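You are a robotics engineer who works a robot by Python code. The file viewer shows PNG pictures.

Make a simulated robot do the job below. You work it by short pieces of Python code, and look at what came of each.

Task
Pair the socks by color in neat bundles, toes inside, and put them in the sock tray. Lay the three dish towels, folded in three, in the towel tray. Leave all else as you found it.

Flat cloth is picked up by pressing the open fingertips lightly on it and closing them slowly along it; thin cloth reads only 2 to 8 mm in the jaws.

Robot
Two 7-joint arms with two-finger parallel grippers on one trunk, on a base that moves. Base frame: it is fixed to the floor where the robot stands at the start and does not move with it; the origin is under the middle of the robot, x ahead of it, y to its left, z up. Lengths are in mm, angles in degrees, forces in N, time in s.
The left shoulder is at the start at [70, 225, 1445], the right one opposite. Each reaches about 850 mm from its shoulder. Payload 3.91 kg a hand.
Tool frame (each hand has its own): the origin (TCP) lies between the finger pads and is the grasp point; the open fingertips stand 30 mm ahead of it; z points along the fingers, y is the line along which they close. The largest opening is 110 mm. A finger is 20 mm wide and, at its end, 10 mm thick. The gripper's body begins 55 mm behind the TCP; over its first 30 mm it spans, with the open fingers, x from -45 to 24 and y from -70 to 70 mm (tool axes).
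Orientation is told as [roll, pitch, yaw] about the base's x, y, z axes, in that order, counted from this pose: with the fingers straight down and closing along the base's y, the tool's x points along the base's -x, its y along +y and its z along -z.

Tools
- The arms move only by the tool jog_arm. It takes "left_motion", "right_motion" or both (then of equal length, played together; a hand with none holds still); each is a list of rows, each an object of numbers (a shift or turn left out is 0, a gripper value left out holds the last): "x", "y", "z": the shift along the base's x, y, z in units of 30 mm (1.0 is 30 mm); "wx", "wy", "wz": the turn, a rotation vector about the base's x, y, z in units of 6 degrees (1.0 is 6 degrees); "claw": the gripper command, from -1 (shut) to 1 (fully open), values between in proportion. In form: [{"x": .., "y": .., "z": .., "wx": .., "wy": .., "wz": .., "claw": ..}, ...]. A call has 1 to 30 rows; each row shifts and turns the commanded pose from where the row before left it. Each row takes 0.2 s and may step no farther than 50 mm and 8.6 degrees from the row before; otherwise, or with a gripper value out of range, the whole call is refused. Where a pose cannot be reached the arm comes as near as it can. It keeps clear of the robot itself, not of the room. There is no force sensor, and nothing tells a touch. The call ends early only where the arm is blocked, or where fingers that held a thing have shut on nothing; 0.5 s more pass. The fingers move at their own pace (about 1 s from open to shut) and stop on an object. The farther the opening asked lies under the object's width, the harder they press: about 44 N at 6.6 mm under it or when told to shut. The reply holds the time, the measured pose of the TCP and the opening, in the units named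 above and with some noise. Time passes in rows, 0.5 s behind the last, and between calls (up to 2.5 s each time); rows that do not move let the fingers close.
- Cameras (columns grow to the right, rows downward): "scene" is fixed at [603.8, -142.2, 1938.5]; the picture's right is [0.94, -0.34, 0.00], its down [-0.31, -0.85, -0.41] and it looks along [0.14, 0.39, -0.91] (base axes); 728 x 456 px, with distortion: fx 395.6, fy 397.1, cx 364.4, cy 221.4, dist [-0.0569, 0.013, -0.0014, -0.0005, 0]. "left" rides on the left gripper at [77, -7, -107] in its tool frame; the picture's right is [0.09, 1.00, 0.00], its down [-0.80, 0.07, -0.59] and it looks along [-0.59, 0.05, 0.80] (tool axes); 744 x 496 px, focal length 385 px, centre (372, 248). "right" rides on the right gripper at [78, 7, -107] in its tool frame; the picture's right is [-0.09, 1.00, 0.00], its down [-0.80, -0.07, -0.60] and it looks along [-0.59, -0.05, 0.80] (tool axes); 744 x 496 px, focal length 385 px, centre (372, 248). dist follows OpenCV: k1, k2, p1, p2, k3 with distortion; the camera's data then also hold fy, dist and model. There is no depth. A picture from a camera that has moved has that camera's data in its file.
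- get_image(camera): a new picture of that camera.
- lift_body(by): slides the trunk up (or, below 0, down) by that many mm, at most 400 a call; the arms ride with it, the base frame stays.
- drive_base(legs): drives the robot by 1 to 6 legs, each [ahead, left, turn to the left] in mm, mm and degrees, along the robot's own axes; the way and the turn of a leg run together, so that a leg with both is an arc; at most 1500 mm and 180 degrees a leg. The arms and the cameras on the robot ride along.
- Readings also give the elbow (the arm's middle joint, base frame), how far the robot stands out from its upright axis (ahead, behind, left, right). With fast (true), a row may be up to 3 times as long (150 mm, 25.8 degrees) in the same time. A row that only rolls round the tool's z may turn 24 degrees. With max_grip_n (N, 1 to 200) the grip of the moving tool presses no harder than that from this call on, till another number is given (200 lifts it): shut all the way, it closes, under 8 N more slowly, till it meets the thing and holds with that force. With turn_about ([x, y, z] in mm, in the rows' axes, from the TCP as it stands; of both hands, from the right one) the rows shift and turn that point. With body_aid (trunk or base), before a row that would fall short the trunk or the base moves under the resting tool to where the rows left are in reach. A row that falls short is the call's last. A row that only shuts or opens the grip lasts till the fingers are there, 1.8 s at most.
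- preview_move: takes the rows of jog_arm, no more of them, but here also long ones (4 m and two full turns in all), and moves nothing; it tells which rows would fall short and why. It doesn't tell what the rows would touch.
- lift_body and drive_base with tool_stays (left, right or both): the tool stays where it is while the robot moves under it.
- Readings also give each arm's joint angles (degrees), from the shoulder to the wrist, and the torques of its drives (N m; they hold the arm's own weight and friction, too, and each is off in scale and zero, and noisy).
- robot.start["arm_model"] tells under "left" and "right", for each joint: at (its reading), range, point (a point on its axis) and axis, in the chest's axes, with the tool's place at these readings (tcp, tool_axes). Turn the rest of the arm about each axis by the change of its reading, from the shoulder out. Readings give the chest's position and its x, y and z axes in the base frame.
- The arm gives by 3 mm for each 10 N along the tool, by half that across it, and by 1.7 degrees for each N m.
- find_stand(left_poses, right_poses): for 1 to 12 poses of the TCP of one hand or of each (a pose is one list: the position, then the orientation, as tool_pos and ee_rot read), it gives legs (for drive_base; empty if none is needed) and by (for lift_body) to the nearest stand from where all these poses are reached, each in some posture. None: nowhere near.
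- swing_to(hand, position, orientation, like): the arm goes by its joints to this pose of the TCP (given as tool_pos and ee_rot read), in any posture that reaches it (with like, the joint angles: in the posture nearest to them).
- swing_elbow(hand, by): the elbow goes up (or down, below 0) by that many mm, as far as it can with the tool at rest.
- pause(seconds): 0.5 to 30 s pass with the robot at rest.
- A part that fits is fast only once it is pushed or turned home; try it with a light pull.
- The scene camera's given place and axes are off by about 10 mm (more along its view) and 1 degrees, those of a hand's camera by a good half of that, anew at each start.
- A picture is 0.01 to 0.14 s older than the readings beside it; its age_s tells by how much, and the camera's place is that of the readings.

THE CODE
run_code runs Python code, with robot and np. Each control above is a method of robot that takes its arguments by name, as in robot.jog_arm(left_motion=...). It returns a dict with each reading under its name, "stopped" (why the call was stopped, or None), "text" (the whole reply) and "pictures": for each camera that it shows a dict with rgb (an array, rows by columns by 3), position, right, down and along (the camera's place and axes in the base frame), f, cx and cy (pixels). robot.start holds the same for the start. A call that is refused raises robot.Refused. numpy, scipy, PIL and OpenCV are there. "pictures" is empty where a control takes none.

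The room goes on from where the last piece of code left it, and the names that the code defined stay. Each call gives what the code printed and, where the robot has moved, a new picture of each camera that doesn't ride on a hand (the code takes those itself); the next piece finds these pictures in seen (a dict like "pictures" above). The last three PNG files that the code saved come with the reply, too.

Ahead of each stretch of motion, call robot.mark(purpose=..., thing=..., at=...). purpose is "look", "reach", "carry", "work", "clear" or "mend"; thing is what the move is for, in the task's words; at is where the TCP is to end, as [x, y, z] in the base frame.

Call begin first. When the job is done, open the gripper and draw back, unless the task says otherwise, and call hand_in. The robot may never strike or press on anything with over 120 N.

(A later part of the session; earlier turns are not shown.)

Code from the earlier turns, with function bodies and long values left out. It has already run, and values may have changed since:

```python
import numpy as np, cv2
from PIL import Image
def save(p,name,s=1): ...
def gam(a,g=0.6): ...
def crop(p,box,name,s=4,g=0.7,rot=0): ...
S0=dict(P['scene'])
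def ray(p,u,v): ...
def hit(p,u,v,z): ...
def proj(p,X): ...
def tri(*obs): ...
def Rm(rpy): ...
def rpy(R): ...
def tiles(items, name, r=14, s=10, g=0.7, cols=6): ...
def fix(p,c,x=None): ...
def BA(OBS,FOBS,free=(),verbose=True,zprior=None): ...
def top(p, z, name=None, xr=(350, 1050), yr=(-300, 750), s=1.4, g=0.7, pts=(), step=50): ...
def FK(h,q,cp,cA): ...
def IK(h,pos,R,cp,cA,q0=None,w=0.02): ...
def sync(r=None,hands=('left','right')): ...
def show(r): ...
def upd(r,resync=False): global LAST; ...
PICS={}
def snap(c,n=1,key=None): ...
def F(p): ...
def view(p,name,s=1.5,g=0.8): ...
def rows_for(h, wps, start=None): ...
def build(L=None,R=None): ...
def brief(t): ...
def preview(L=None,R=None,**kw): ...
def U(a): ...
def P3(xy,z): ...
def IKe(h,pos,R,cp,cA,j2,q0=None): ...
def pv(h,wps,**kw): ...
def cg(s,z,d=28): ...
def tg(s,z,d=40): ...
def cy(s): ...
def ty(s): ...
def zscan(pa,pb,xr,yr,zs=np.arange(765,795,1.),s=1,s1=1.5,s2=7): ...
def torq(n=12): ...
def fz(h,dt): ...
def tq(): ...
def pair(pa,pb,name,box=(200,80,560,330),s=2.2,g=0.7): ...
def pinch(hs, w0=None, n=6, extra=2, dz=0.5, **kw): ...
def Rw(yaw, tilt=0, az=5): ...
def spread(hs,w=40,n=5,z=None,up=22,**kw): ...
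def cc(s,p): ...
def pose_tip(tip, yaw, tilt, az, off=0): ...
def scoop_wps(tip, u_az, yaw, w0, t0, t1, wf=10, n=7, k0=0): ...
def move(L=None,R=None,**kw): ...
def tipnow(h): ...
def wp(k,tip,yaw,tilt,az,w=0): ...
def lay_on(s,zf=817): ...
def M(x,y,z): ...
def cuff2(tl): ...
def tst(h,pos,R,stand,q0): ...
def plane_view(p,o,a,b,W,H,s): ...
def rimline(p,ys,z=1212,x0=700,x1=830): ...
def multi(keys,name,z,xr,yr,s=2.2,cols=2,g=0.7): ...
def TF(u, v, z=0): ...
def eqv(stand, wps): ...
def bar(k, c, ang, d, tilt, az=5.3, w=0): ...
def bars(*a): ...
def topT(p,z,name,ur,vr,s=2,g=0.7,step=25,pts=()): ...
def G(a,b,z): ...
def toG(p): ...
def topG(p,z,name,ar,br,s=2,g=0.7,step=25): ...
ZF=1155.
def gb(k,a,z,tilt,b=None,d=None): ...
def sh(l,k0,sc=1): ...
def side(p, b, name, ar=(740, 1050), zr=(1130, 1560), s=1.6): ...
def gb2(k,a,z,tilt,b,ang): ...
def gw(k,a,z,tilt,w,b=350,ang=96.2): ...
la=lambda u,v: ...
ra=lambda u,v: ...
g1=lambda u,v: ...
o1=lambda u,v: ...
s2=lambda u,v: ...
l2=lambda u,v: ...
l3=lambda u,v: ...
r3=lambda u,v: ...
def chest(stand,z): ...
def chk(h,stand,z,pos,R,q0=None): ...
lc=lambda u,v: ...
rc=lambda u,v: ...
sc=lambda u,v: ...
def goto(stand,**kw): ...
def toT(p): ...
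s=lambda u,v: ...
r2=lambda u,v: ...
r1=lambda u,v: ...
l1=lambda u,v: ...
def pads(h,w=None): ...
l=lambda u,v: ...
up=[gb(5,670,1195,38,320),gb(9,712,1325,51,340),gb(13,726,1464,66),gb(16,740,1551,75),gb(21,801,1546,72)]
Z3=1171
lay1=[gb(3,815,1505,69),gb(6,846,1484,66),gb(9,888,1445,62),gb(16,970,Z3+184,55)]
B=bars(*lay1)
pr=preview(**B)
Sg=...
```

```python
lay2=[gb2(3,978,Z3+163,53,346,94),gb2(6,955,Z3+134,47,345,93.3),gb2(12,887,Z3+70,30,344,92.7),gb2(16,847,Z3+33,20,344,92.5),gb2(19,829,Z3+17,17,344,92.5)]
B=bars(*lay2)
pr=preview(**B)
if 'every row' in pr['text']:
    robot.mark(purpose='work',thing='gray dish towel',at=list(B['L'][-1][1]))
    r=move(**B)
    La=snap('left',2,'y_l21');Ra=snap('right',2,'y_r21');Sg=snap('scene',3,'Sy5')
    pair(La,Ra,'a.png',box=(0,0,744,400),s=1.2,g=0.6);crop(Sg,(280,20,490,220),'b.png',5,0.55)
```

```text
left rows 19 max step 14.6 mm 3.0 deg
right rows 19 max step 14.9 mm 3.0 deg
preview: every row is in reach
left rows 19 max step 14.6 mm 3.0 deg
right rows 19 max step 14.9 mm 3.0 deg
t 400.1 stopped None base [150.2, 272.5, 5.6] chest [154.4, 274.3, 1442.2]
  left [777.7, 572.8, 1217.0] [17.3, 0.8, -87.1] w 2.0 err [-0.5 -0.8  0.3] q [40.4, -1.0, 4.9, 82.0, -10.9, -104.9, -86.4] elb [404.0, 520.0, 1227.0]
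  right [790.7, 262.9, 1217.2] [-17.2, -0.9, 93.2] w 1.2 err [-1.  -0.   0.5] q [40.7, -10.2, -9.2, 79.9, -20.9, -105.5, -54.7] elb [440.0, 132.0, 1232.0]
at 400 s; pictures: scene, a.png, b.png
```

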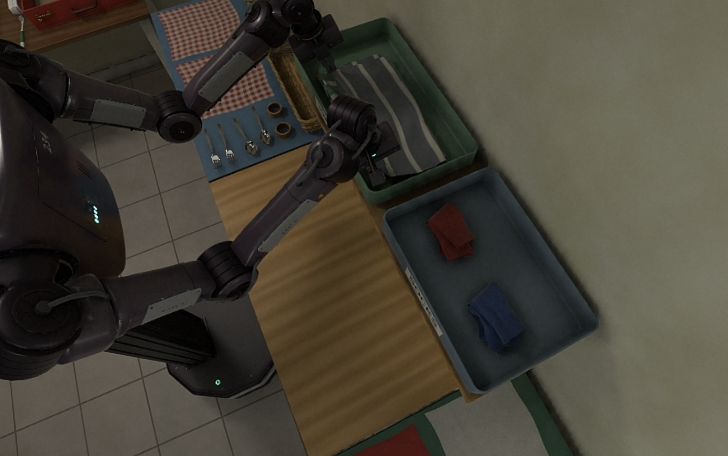

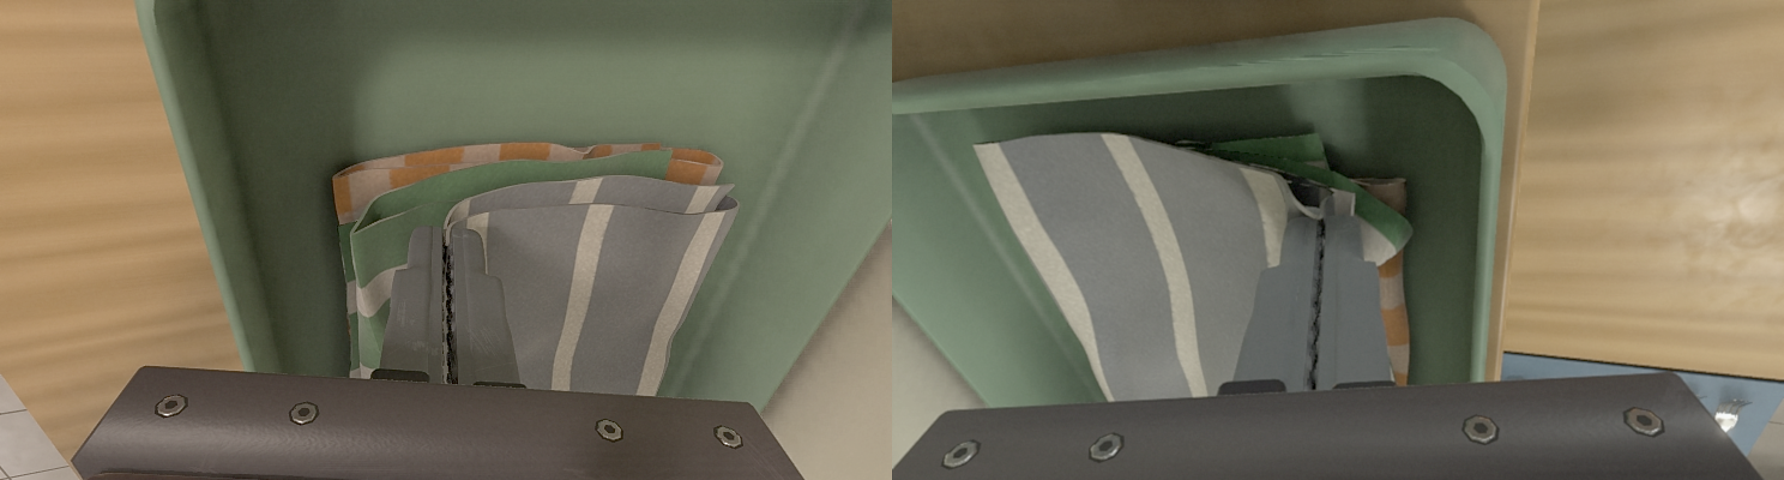

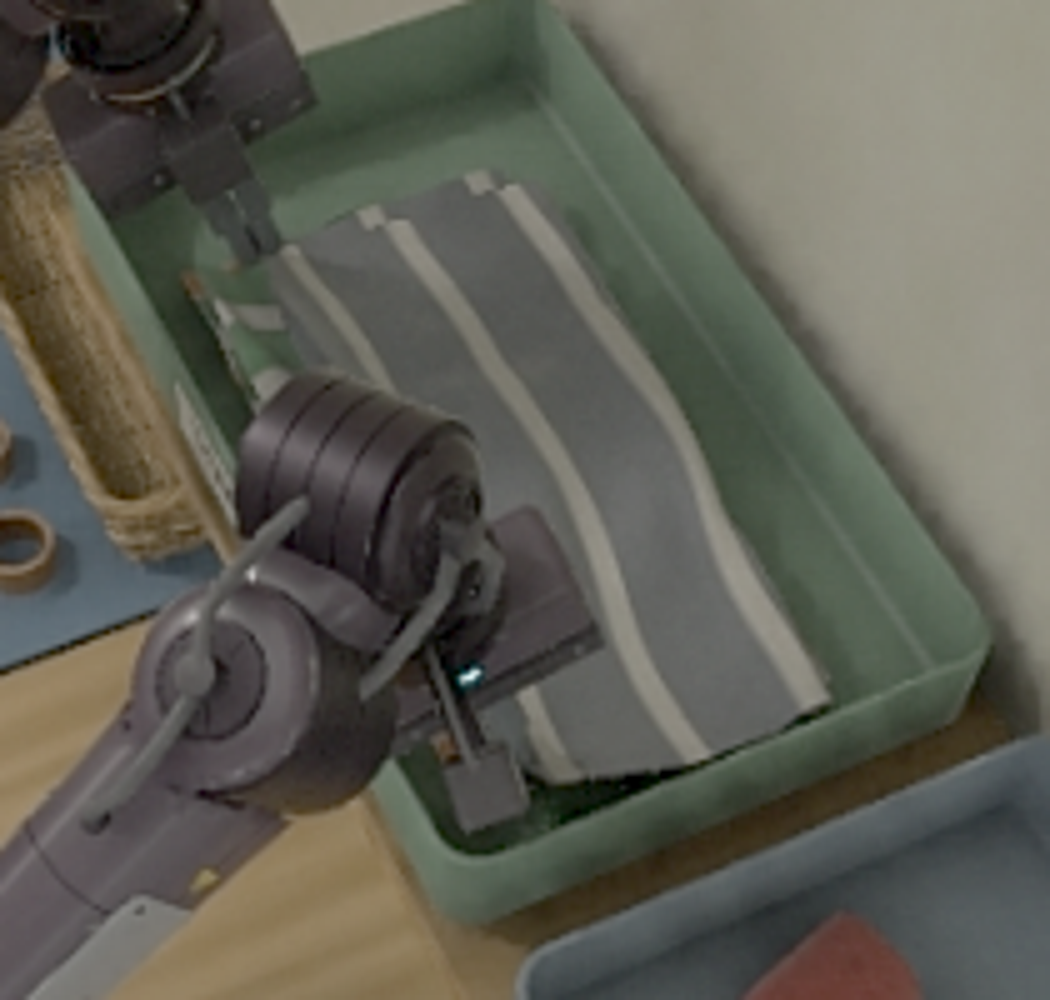

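```python
ims=[]
for p in(Sg,La,Ra):
    topG(F(p),1176,'tmp.png',(770,1040),(130,560),s=2,g=0.55);ims.append(np.array(Image.open('tmp.png')))
ims.append(np.zeros_like(ims[0]));Image.fromarray(np.vstack([np.hstack(ims[:2]),np.hstack(ims[2:])])).save('a.png')
import os;os.remove('tmp.png')
print(toG(tipnow('left')),toG(tipnow('right')))
```

```text
[836.5961392  499.31435436] [821.4038608  188.68564564]
at 400 s; pictures: a.png
```

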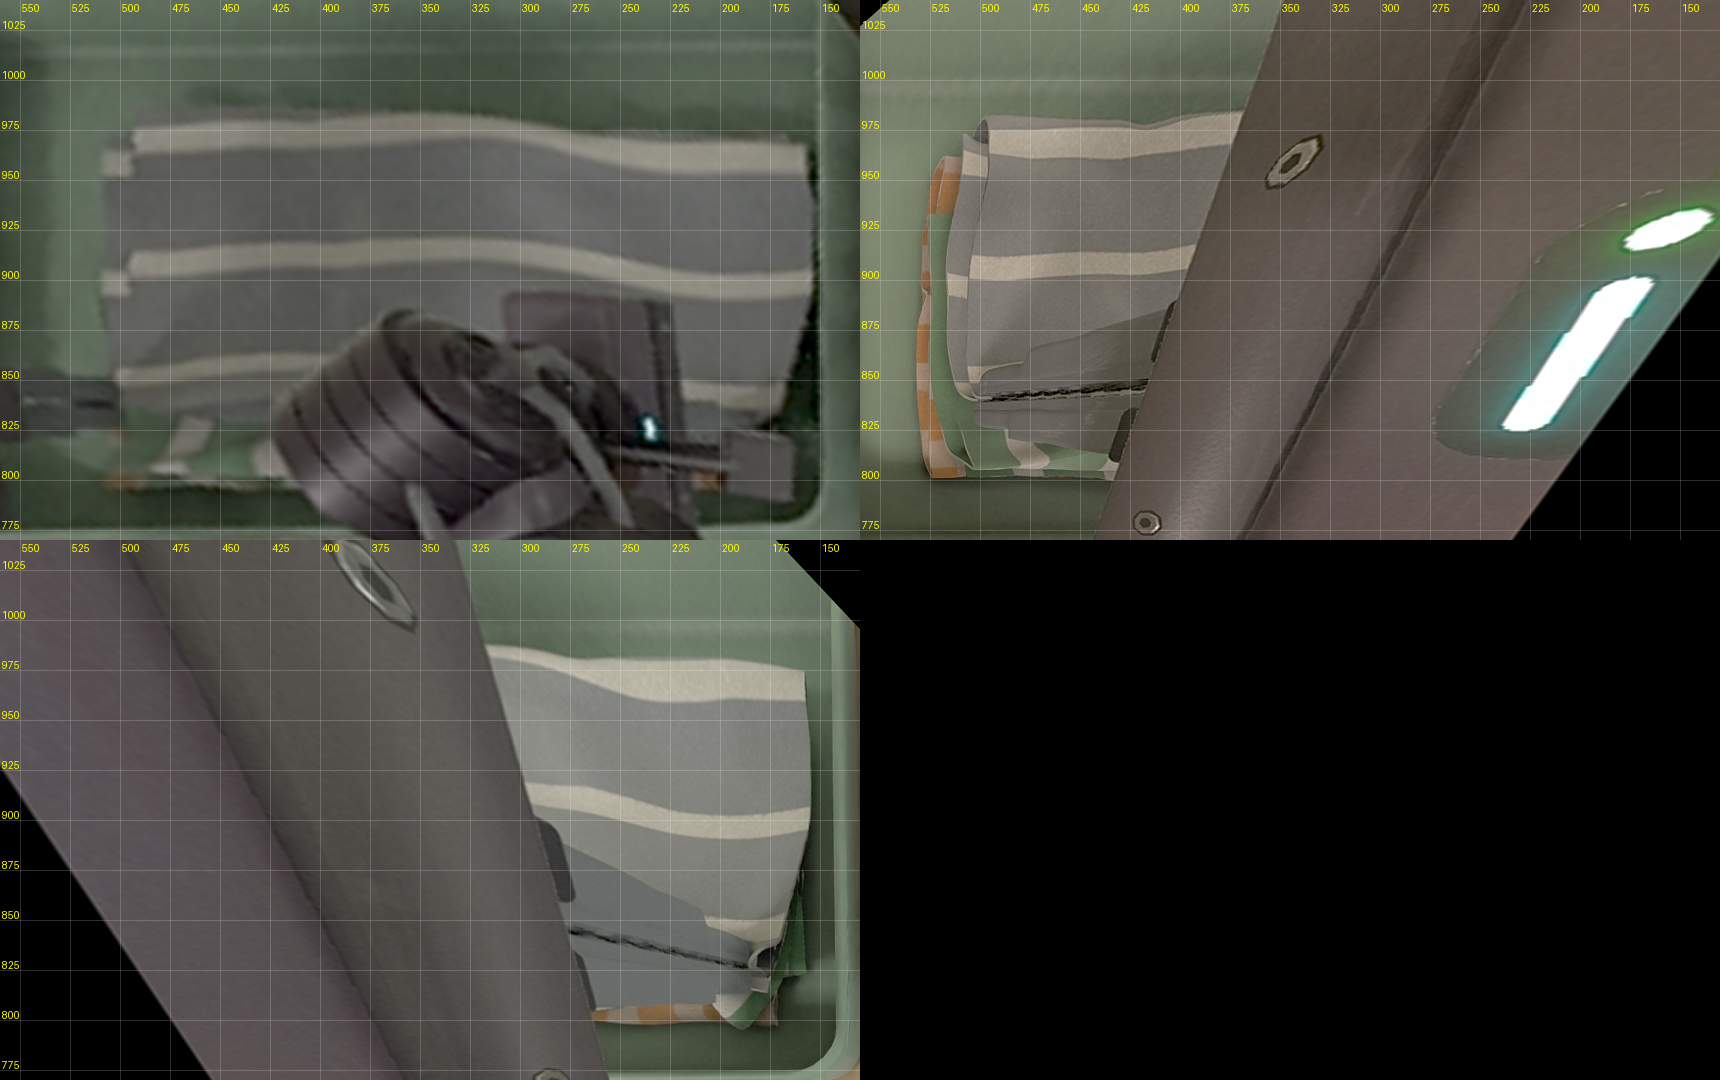

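```python
rel=[gw(2,828,Z3+20,17,24,344,92.5),gw(4,822,Z3+33,17,26,344,92.5),gw(8,808,ZF+112,24,30,344,93),bar(13,G(712,325,1262),95.3,350,33,5.3,70),bar(19,G(615,285,1190),95.3,420,40,5.3,110)]
L=[x[0] for x in rel];R=[x[1] for x in rel]
pr=preview(L=L,R=R)
if 'every row' in pr['text']:
    robot.mark(purpose='clear',thing='gray dish towel',at=list(L[-1][1]))
    r=move(L=L,R=R)
    Sg=snap('scene',8,'Sy6');crop(Sg,(280,10,490,220),'a.png',5,0.55);topG(F(Sg),1176,'b.png',(750,1050),(120,600),s=2.6,g=0.55);view(Sg,'c.png',2,0.6)
```

```text
left rows 19 max step 25.6 mm 2.3 deg
right rows 19 max step 29.1 mm 2.3 deg
preview: every row is in reach
left rows 19 max step 25.6 mm 2.3 deg
right rows 19 max step 29.1 mm 2.3 deg
t 406.1 stopped None base [150.2, 272.5, 5.6] chest [150.0, 273.8, 1442.8]
  left [546.4, 547.7, 1213.6] [40.1, -0.5, -84.5] w 109.9 err [-1.  -0.2  0.6] q [-11.5, 16.1, -12.3, 144.0, 43.3, -90.6, -113.0] elb [149.0, 578.0, 1156.0]
  right [584.3, 129.5, 1214.0] [-39.9, 0.0, 95.7] w 109.9 err [-1.9 -0.2  1. ] q [-12.7, -5.9, 3.2, 144.1, -40.6, -91.5, -56.1] elb [190.0, 81.0, 1147.0]
at 406 s; pictures: scene, a.png, b.png, c.png
```

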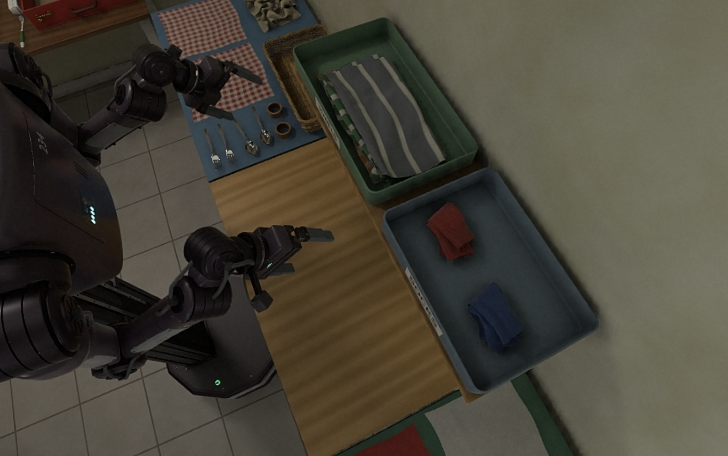

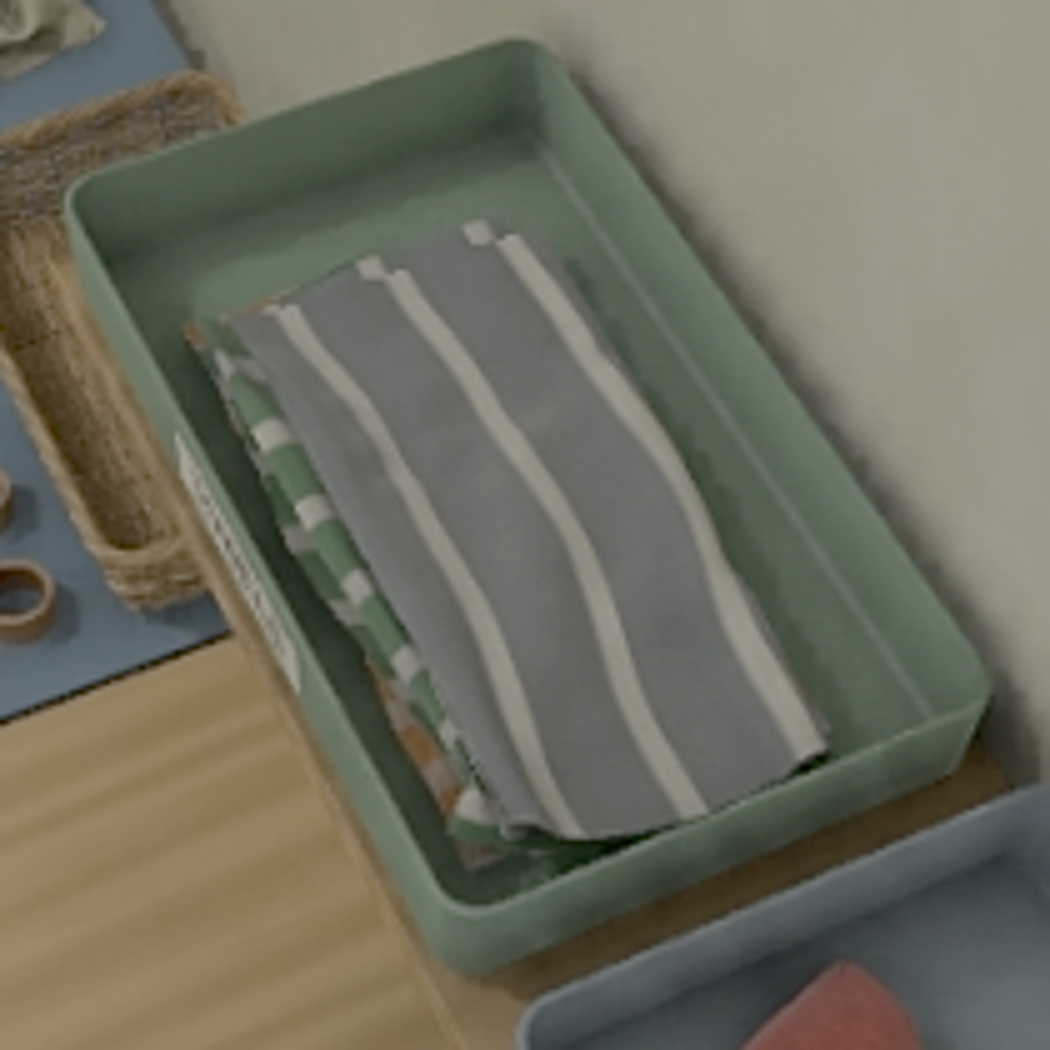

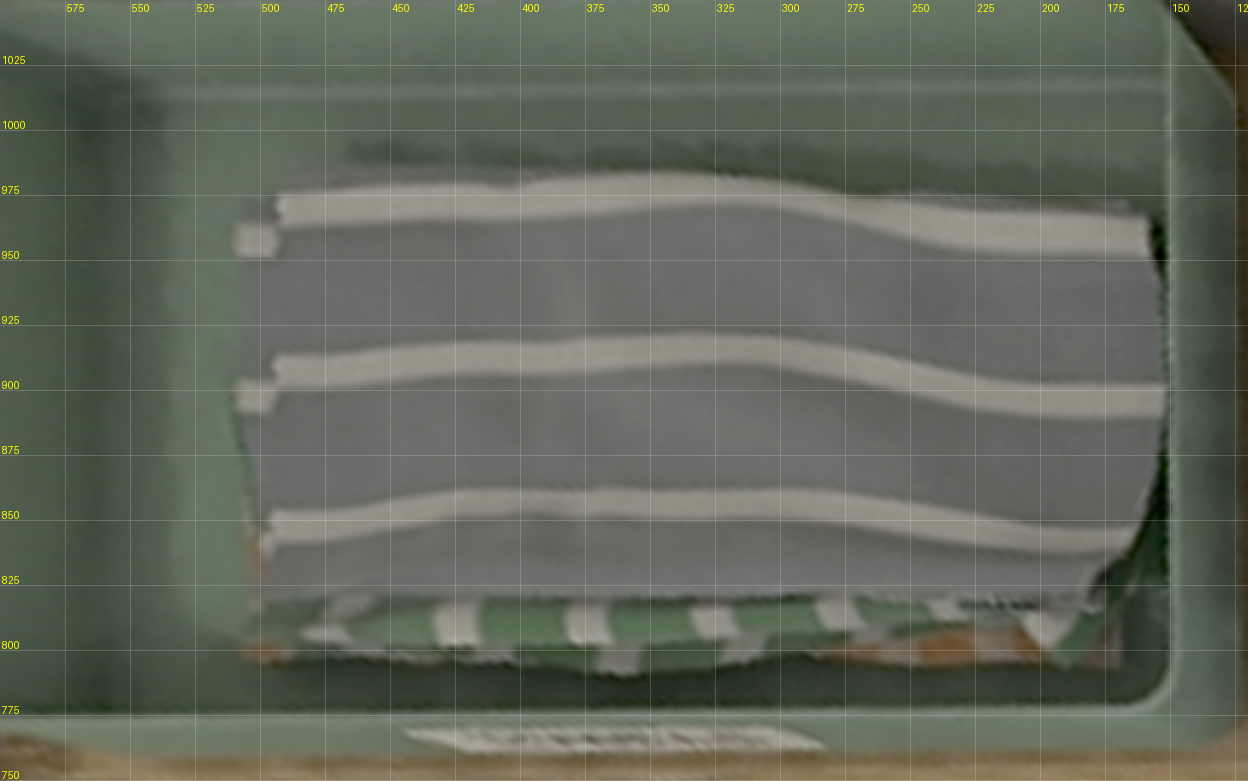

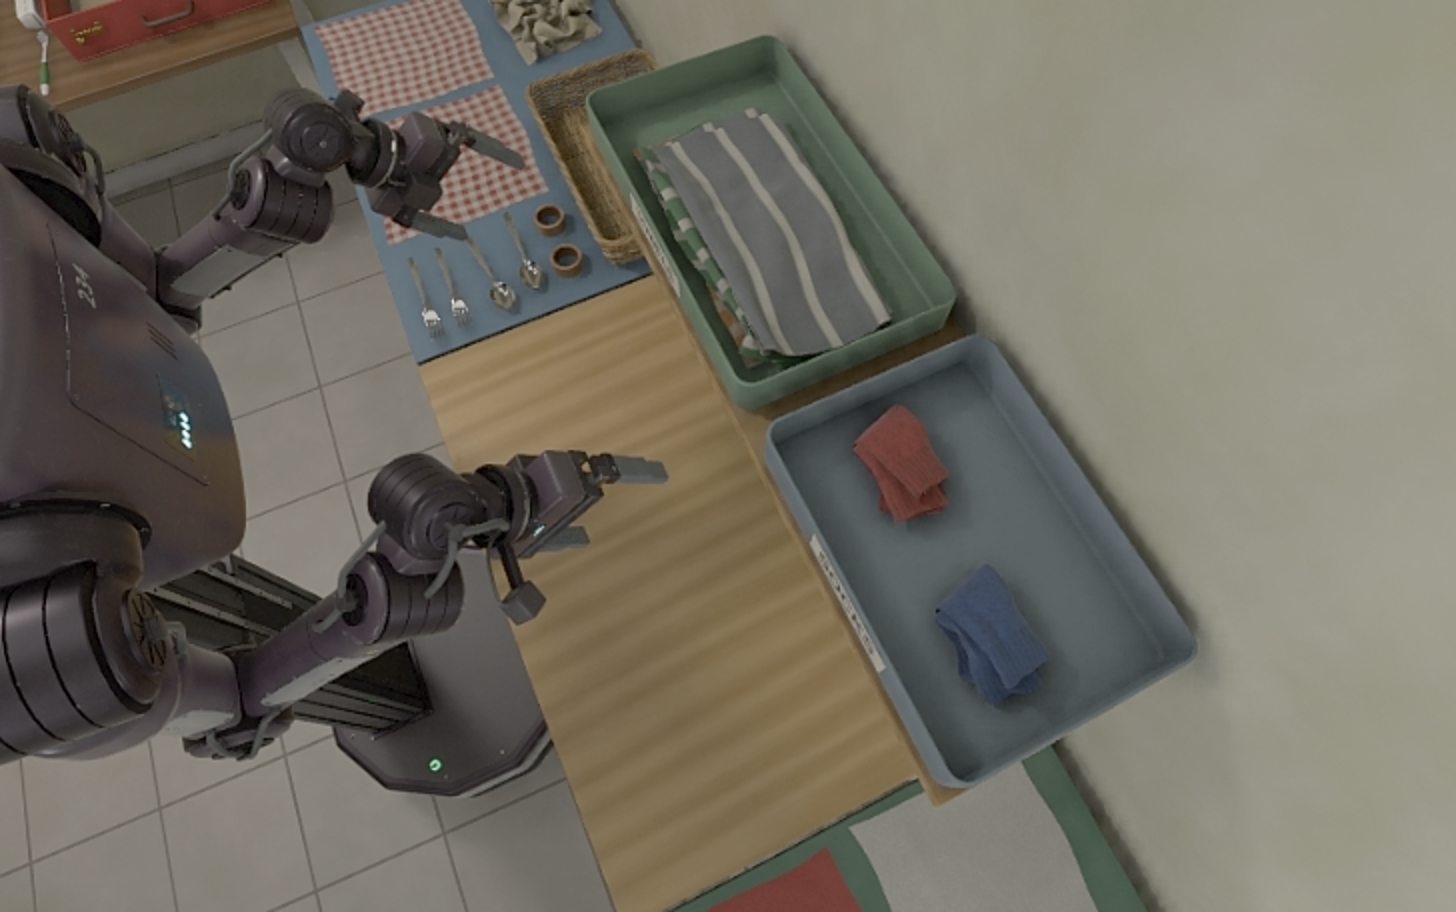

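```python
A=gam(S0['rgb'],0.6).astype(float);Bn=gam(Sg['rgb'],0.6).astype(float)
Bn*=np.median(A[20:150,520:700],(0,1))/np.median(Bn[20:150,520:700],(0,1))
D=np.clip(np.abs(A-Bn).max(2)*4,0,255)
im=np.vstack([np.hstack([A,np.clip(Bn,0,255)]),np.hstack([np.dstack([D]*3),(A+np.clip(Bn,0,255))/2])]).astype(np.uint8)
Image.fromarray(im).resize((1820,1140),Image.BICUBIC).save('a.png')
crop(Sg,(410,190,540,365),'b.png',6,0.55)
La=snap('left',2);Ra=snap('right',2);pair(La,Ra,'c.png',box=(0,0,744,496),s=1.2,g=0.6)
```

```text
at 406 s; pictures: a.png, b.png, c.png
```

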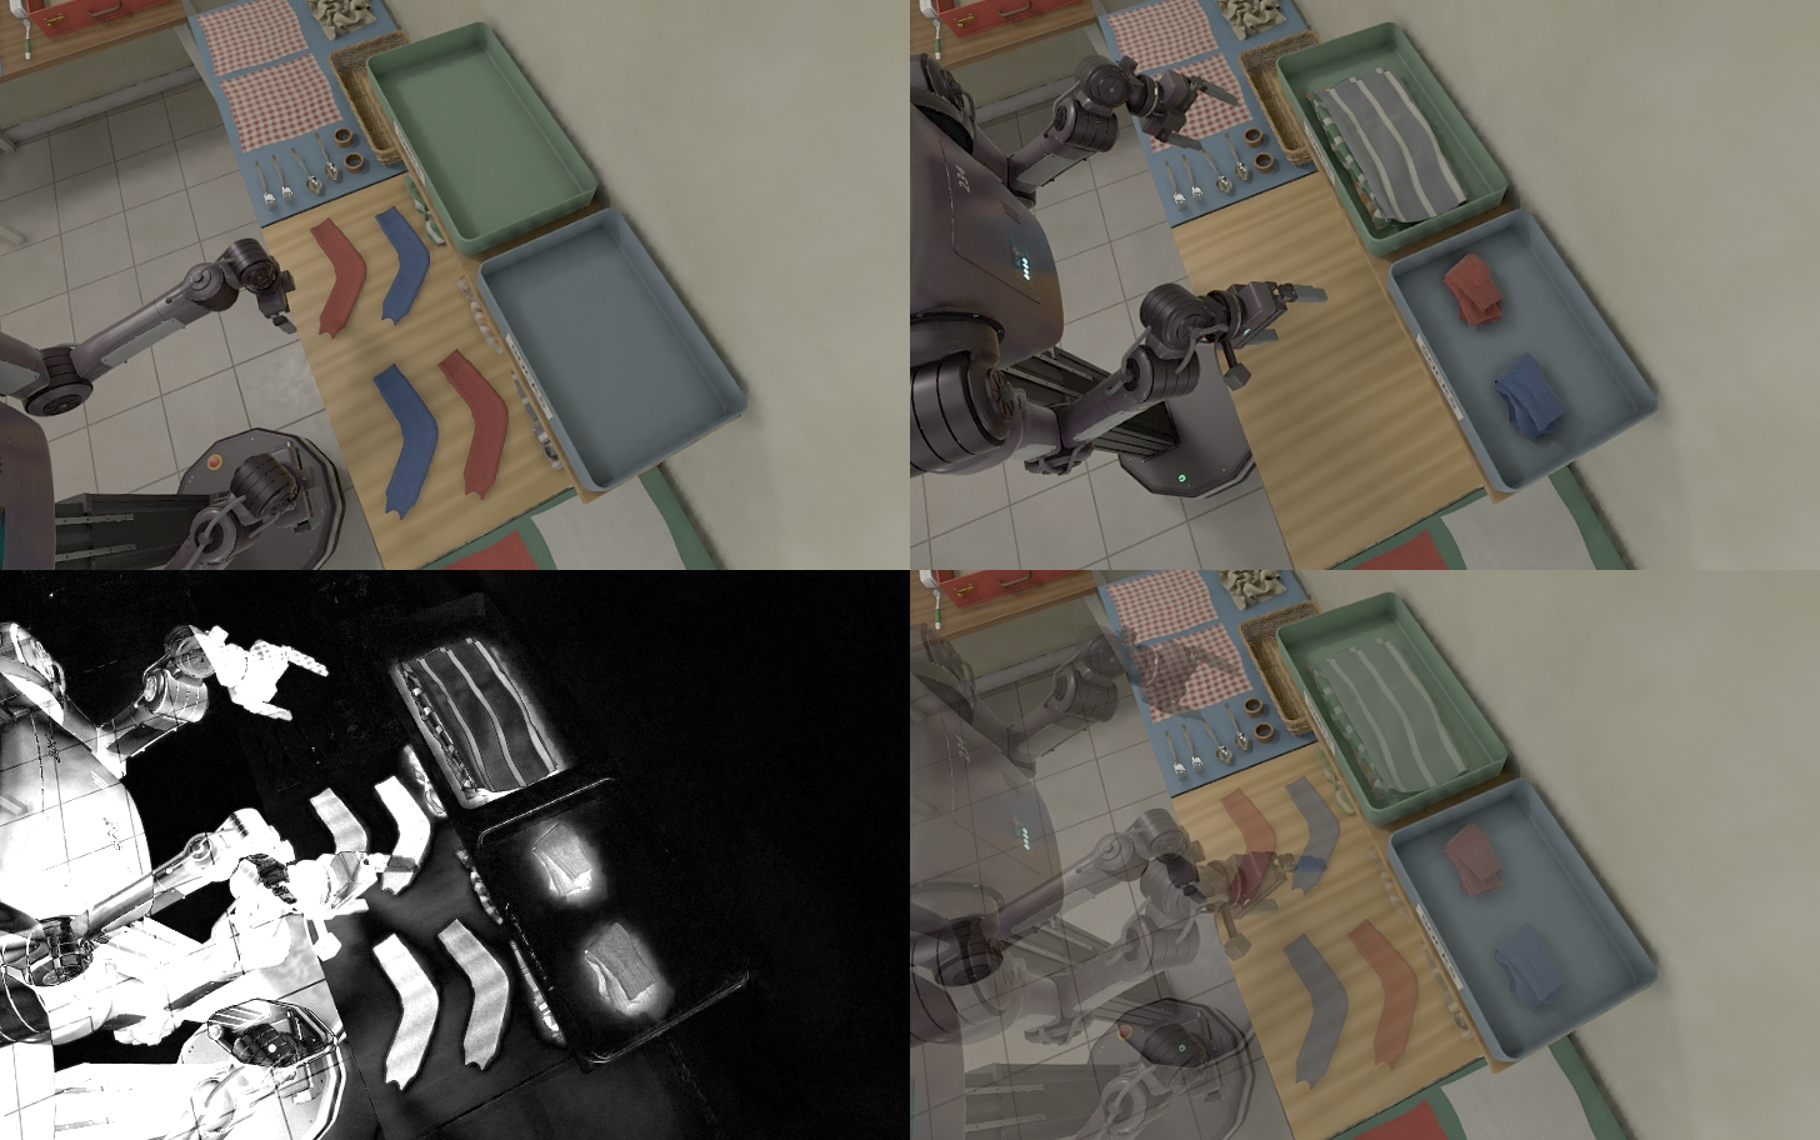

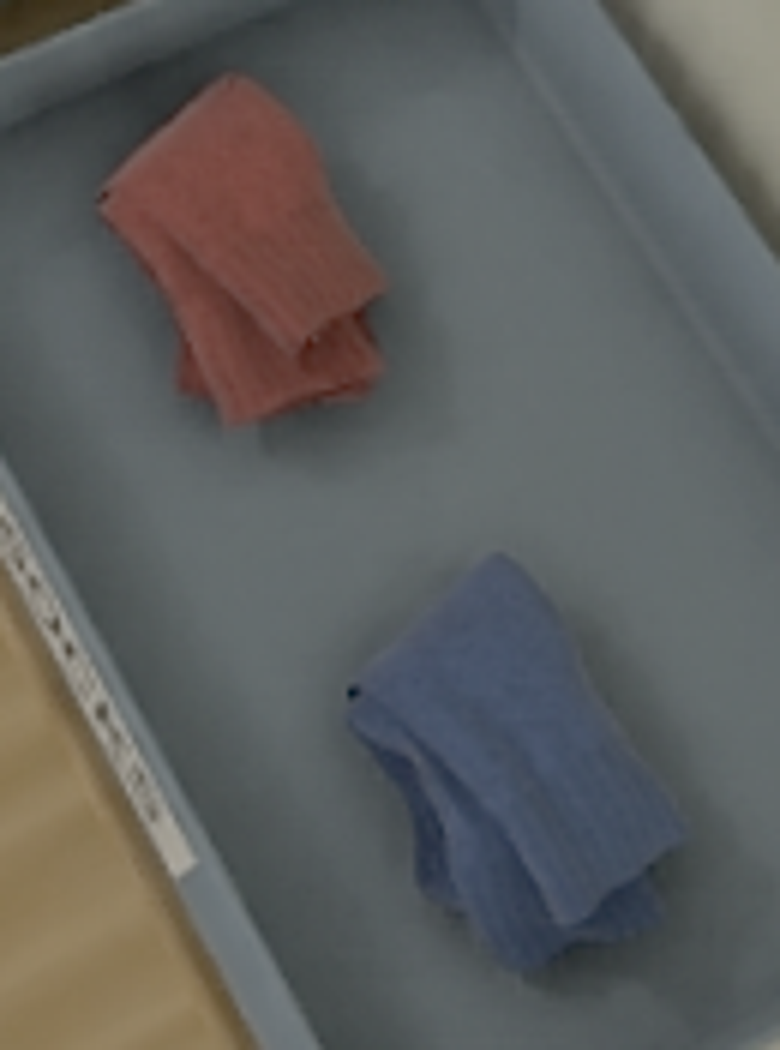

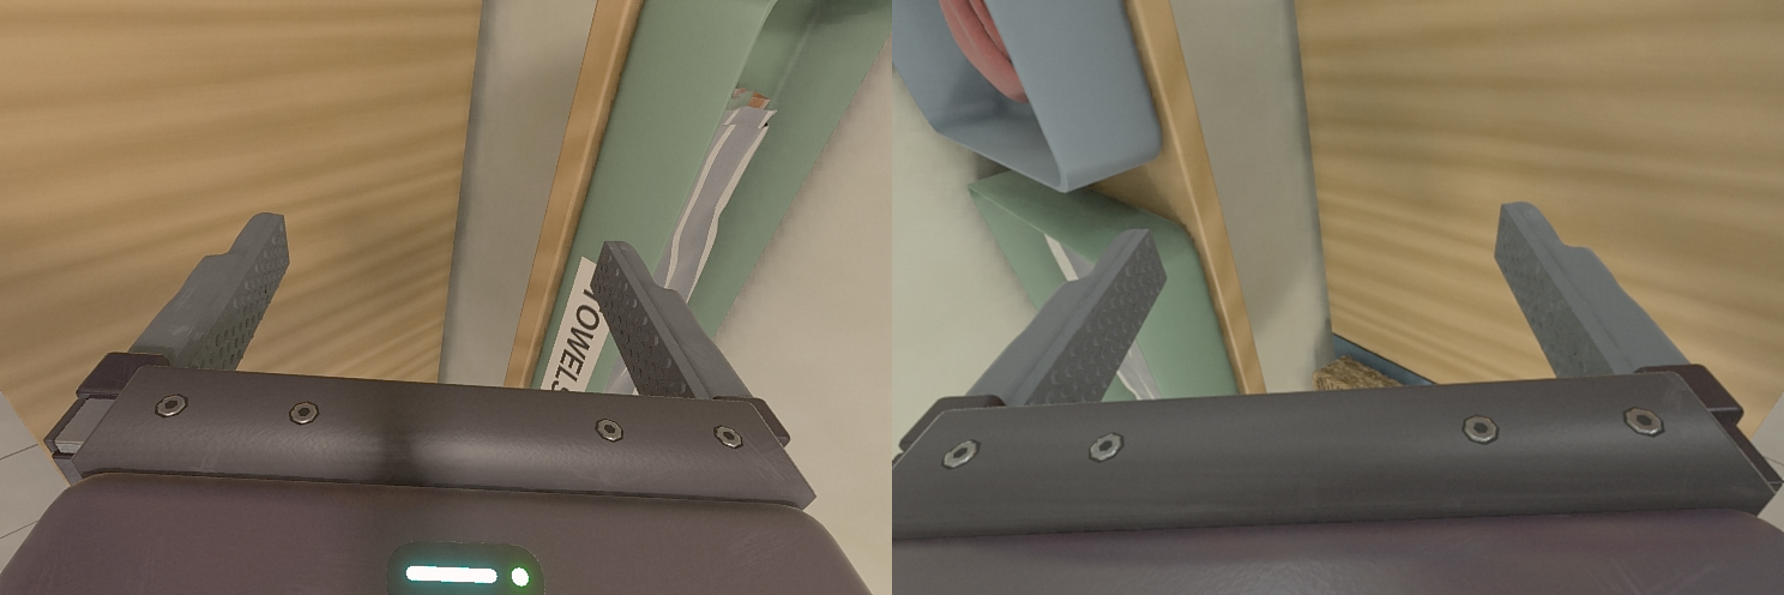

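Request:
hand_in()

```text
Handed in.
```

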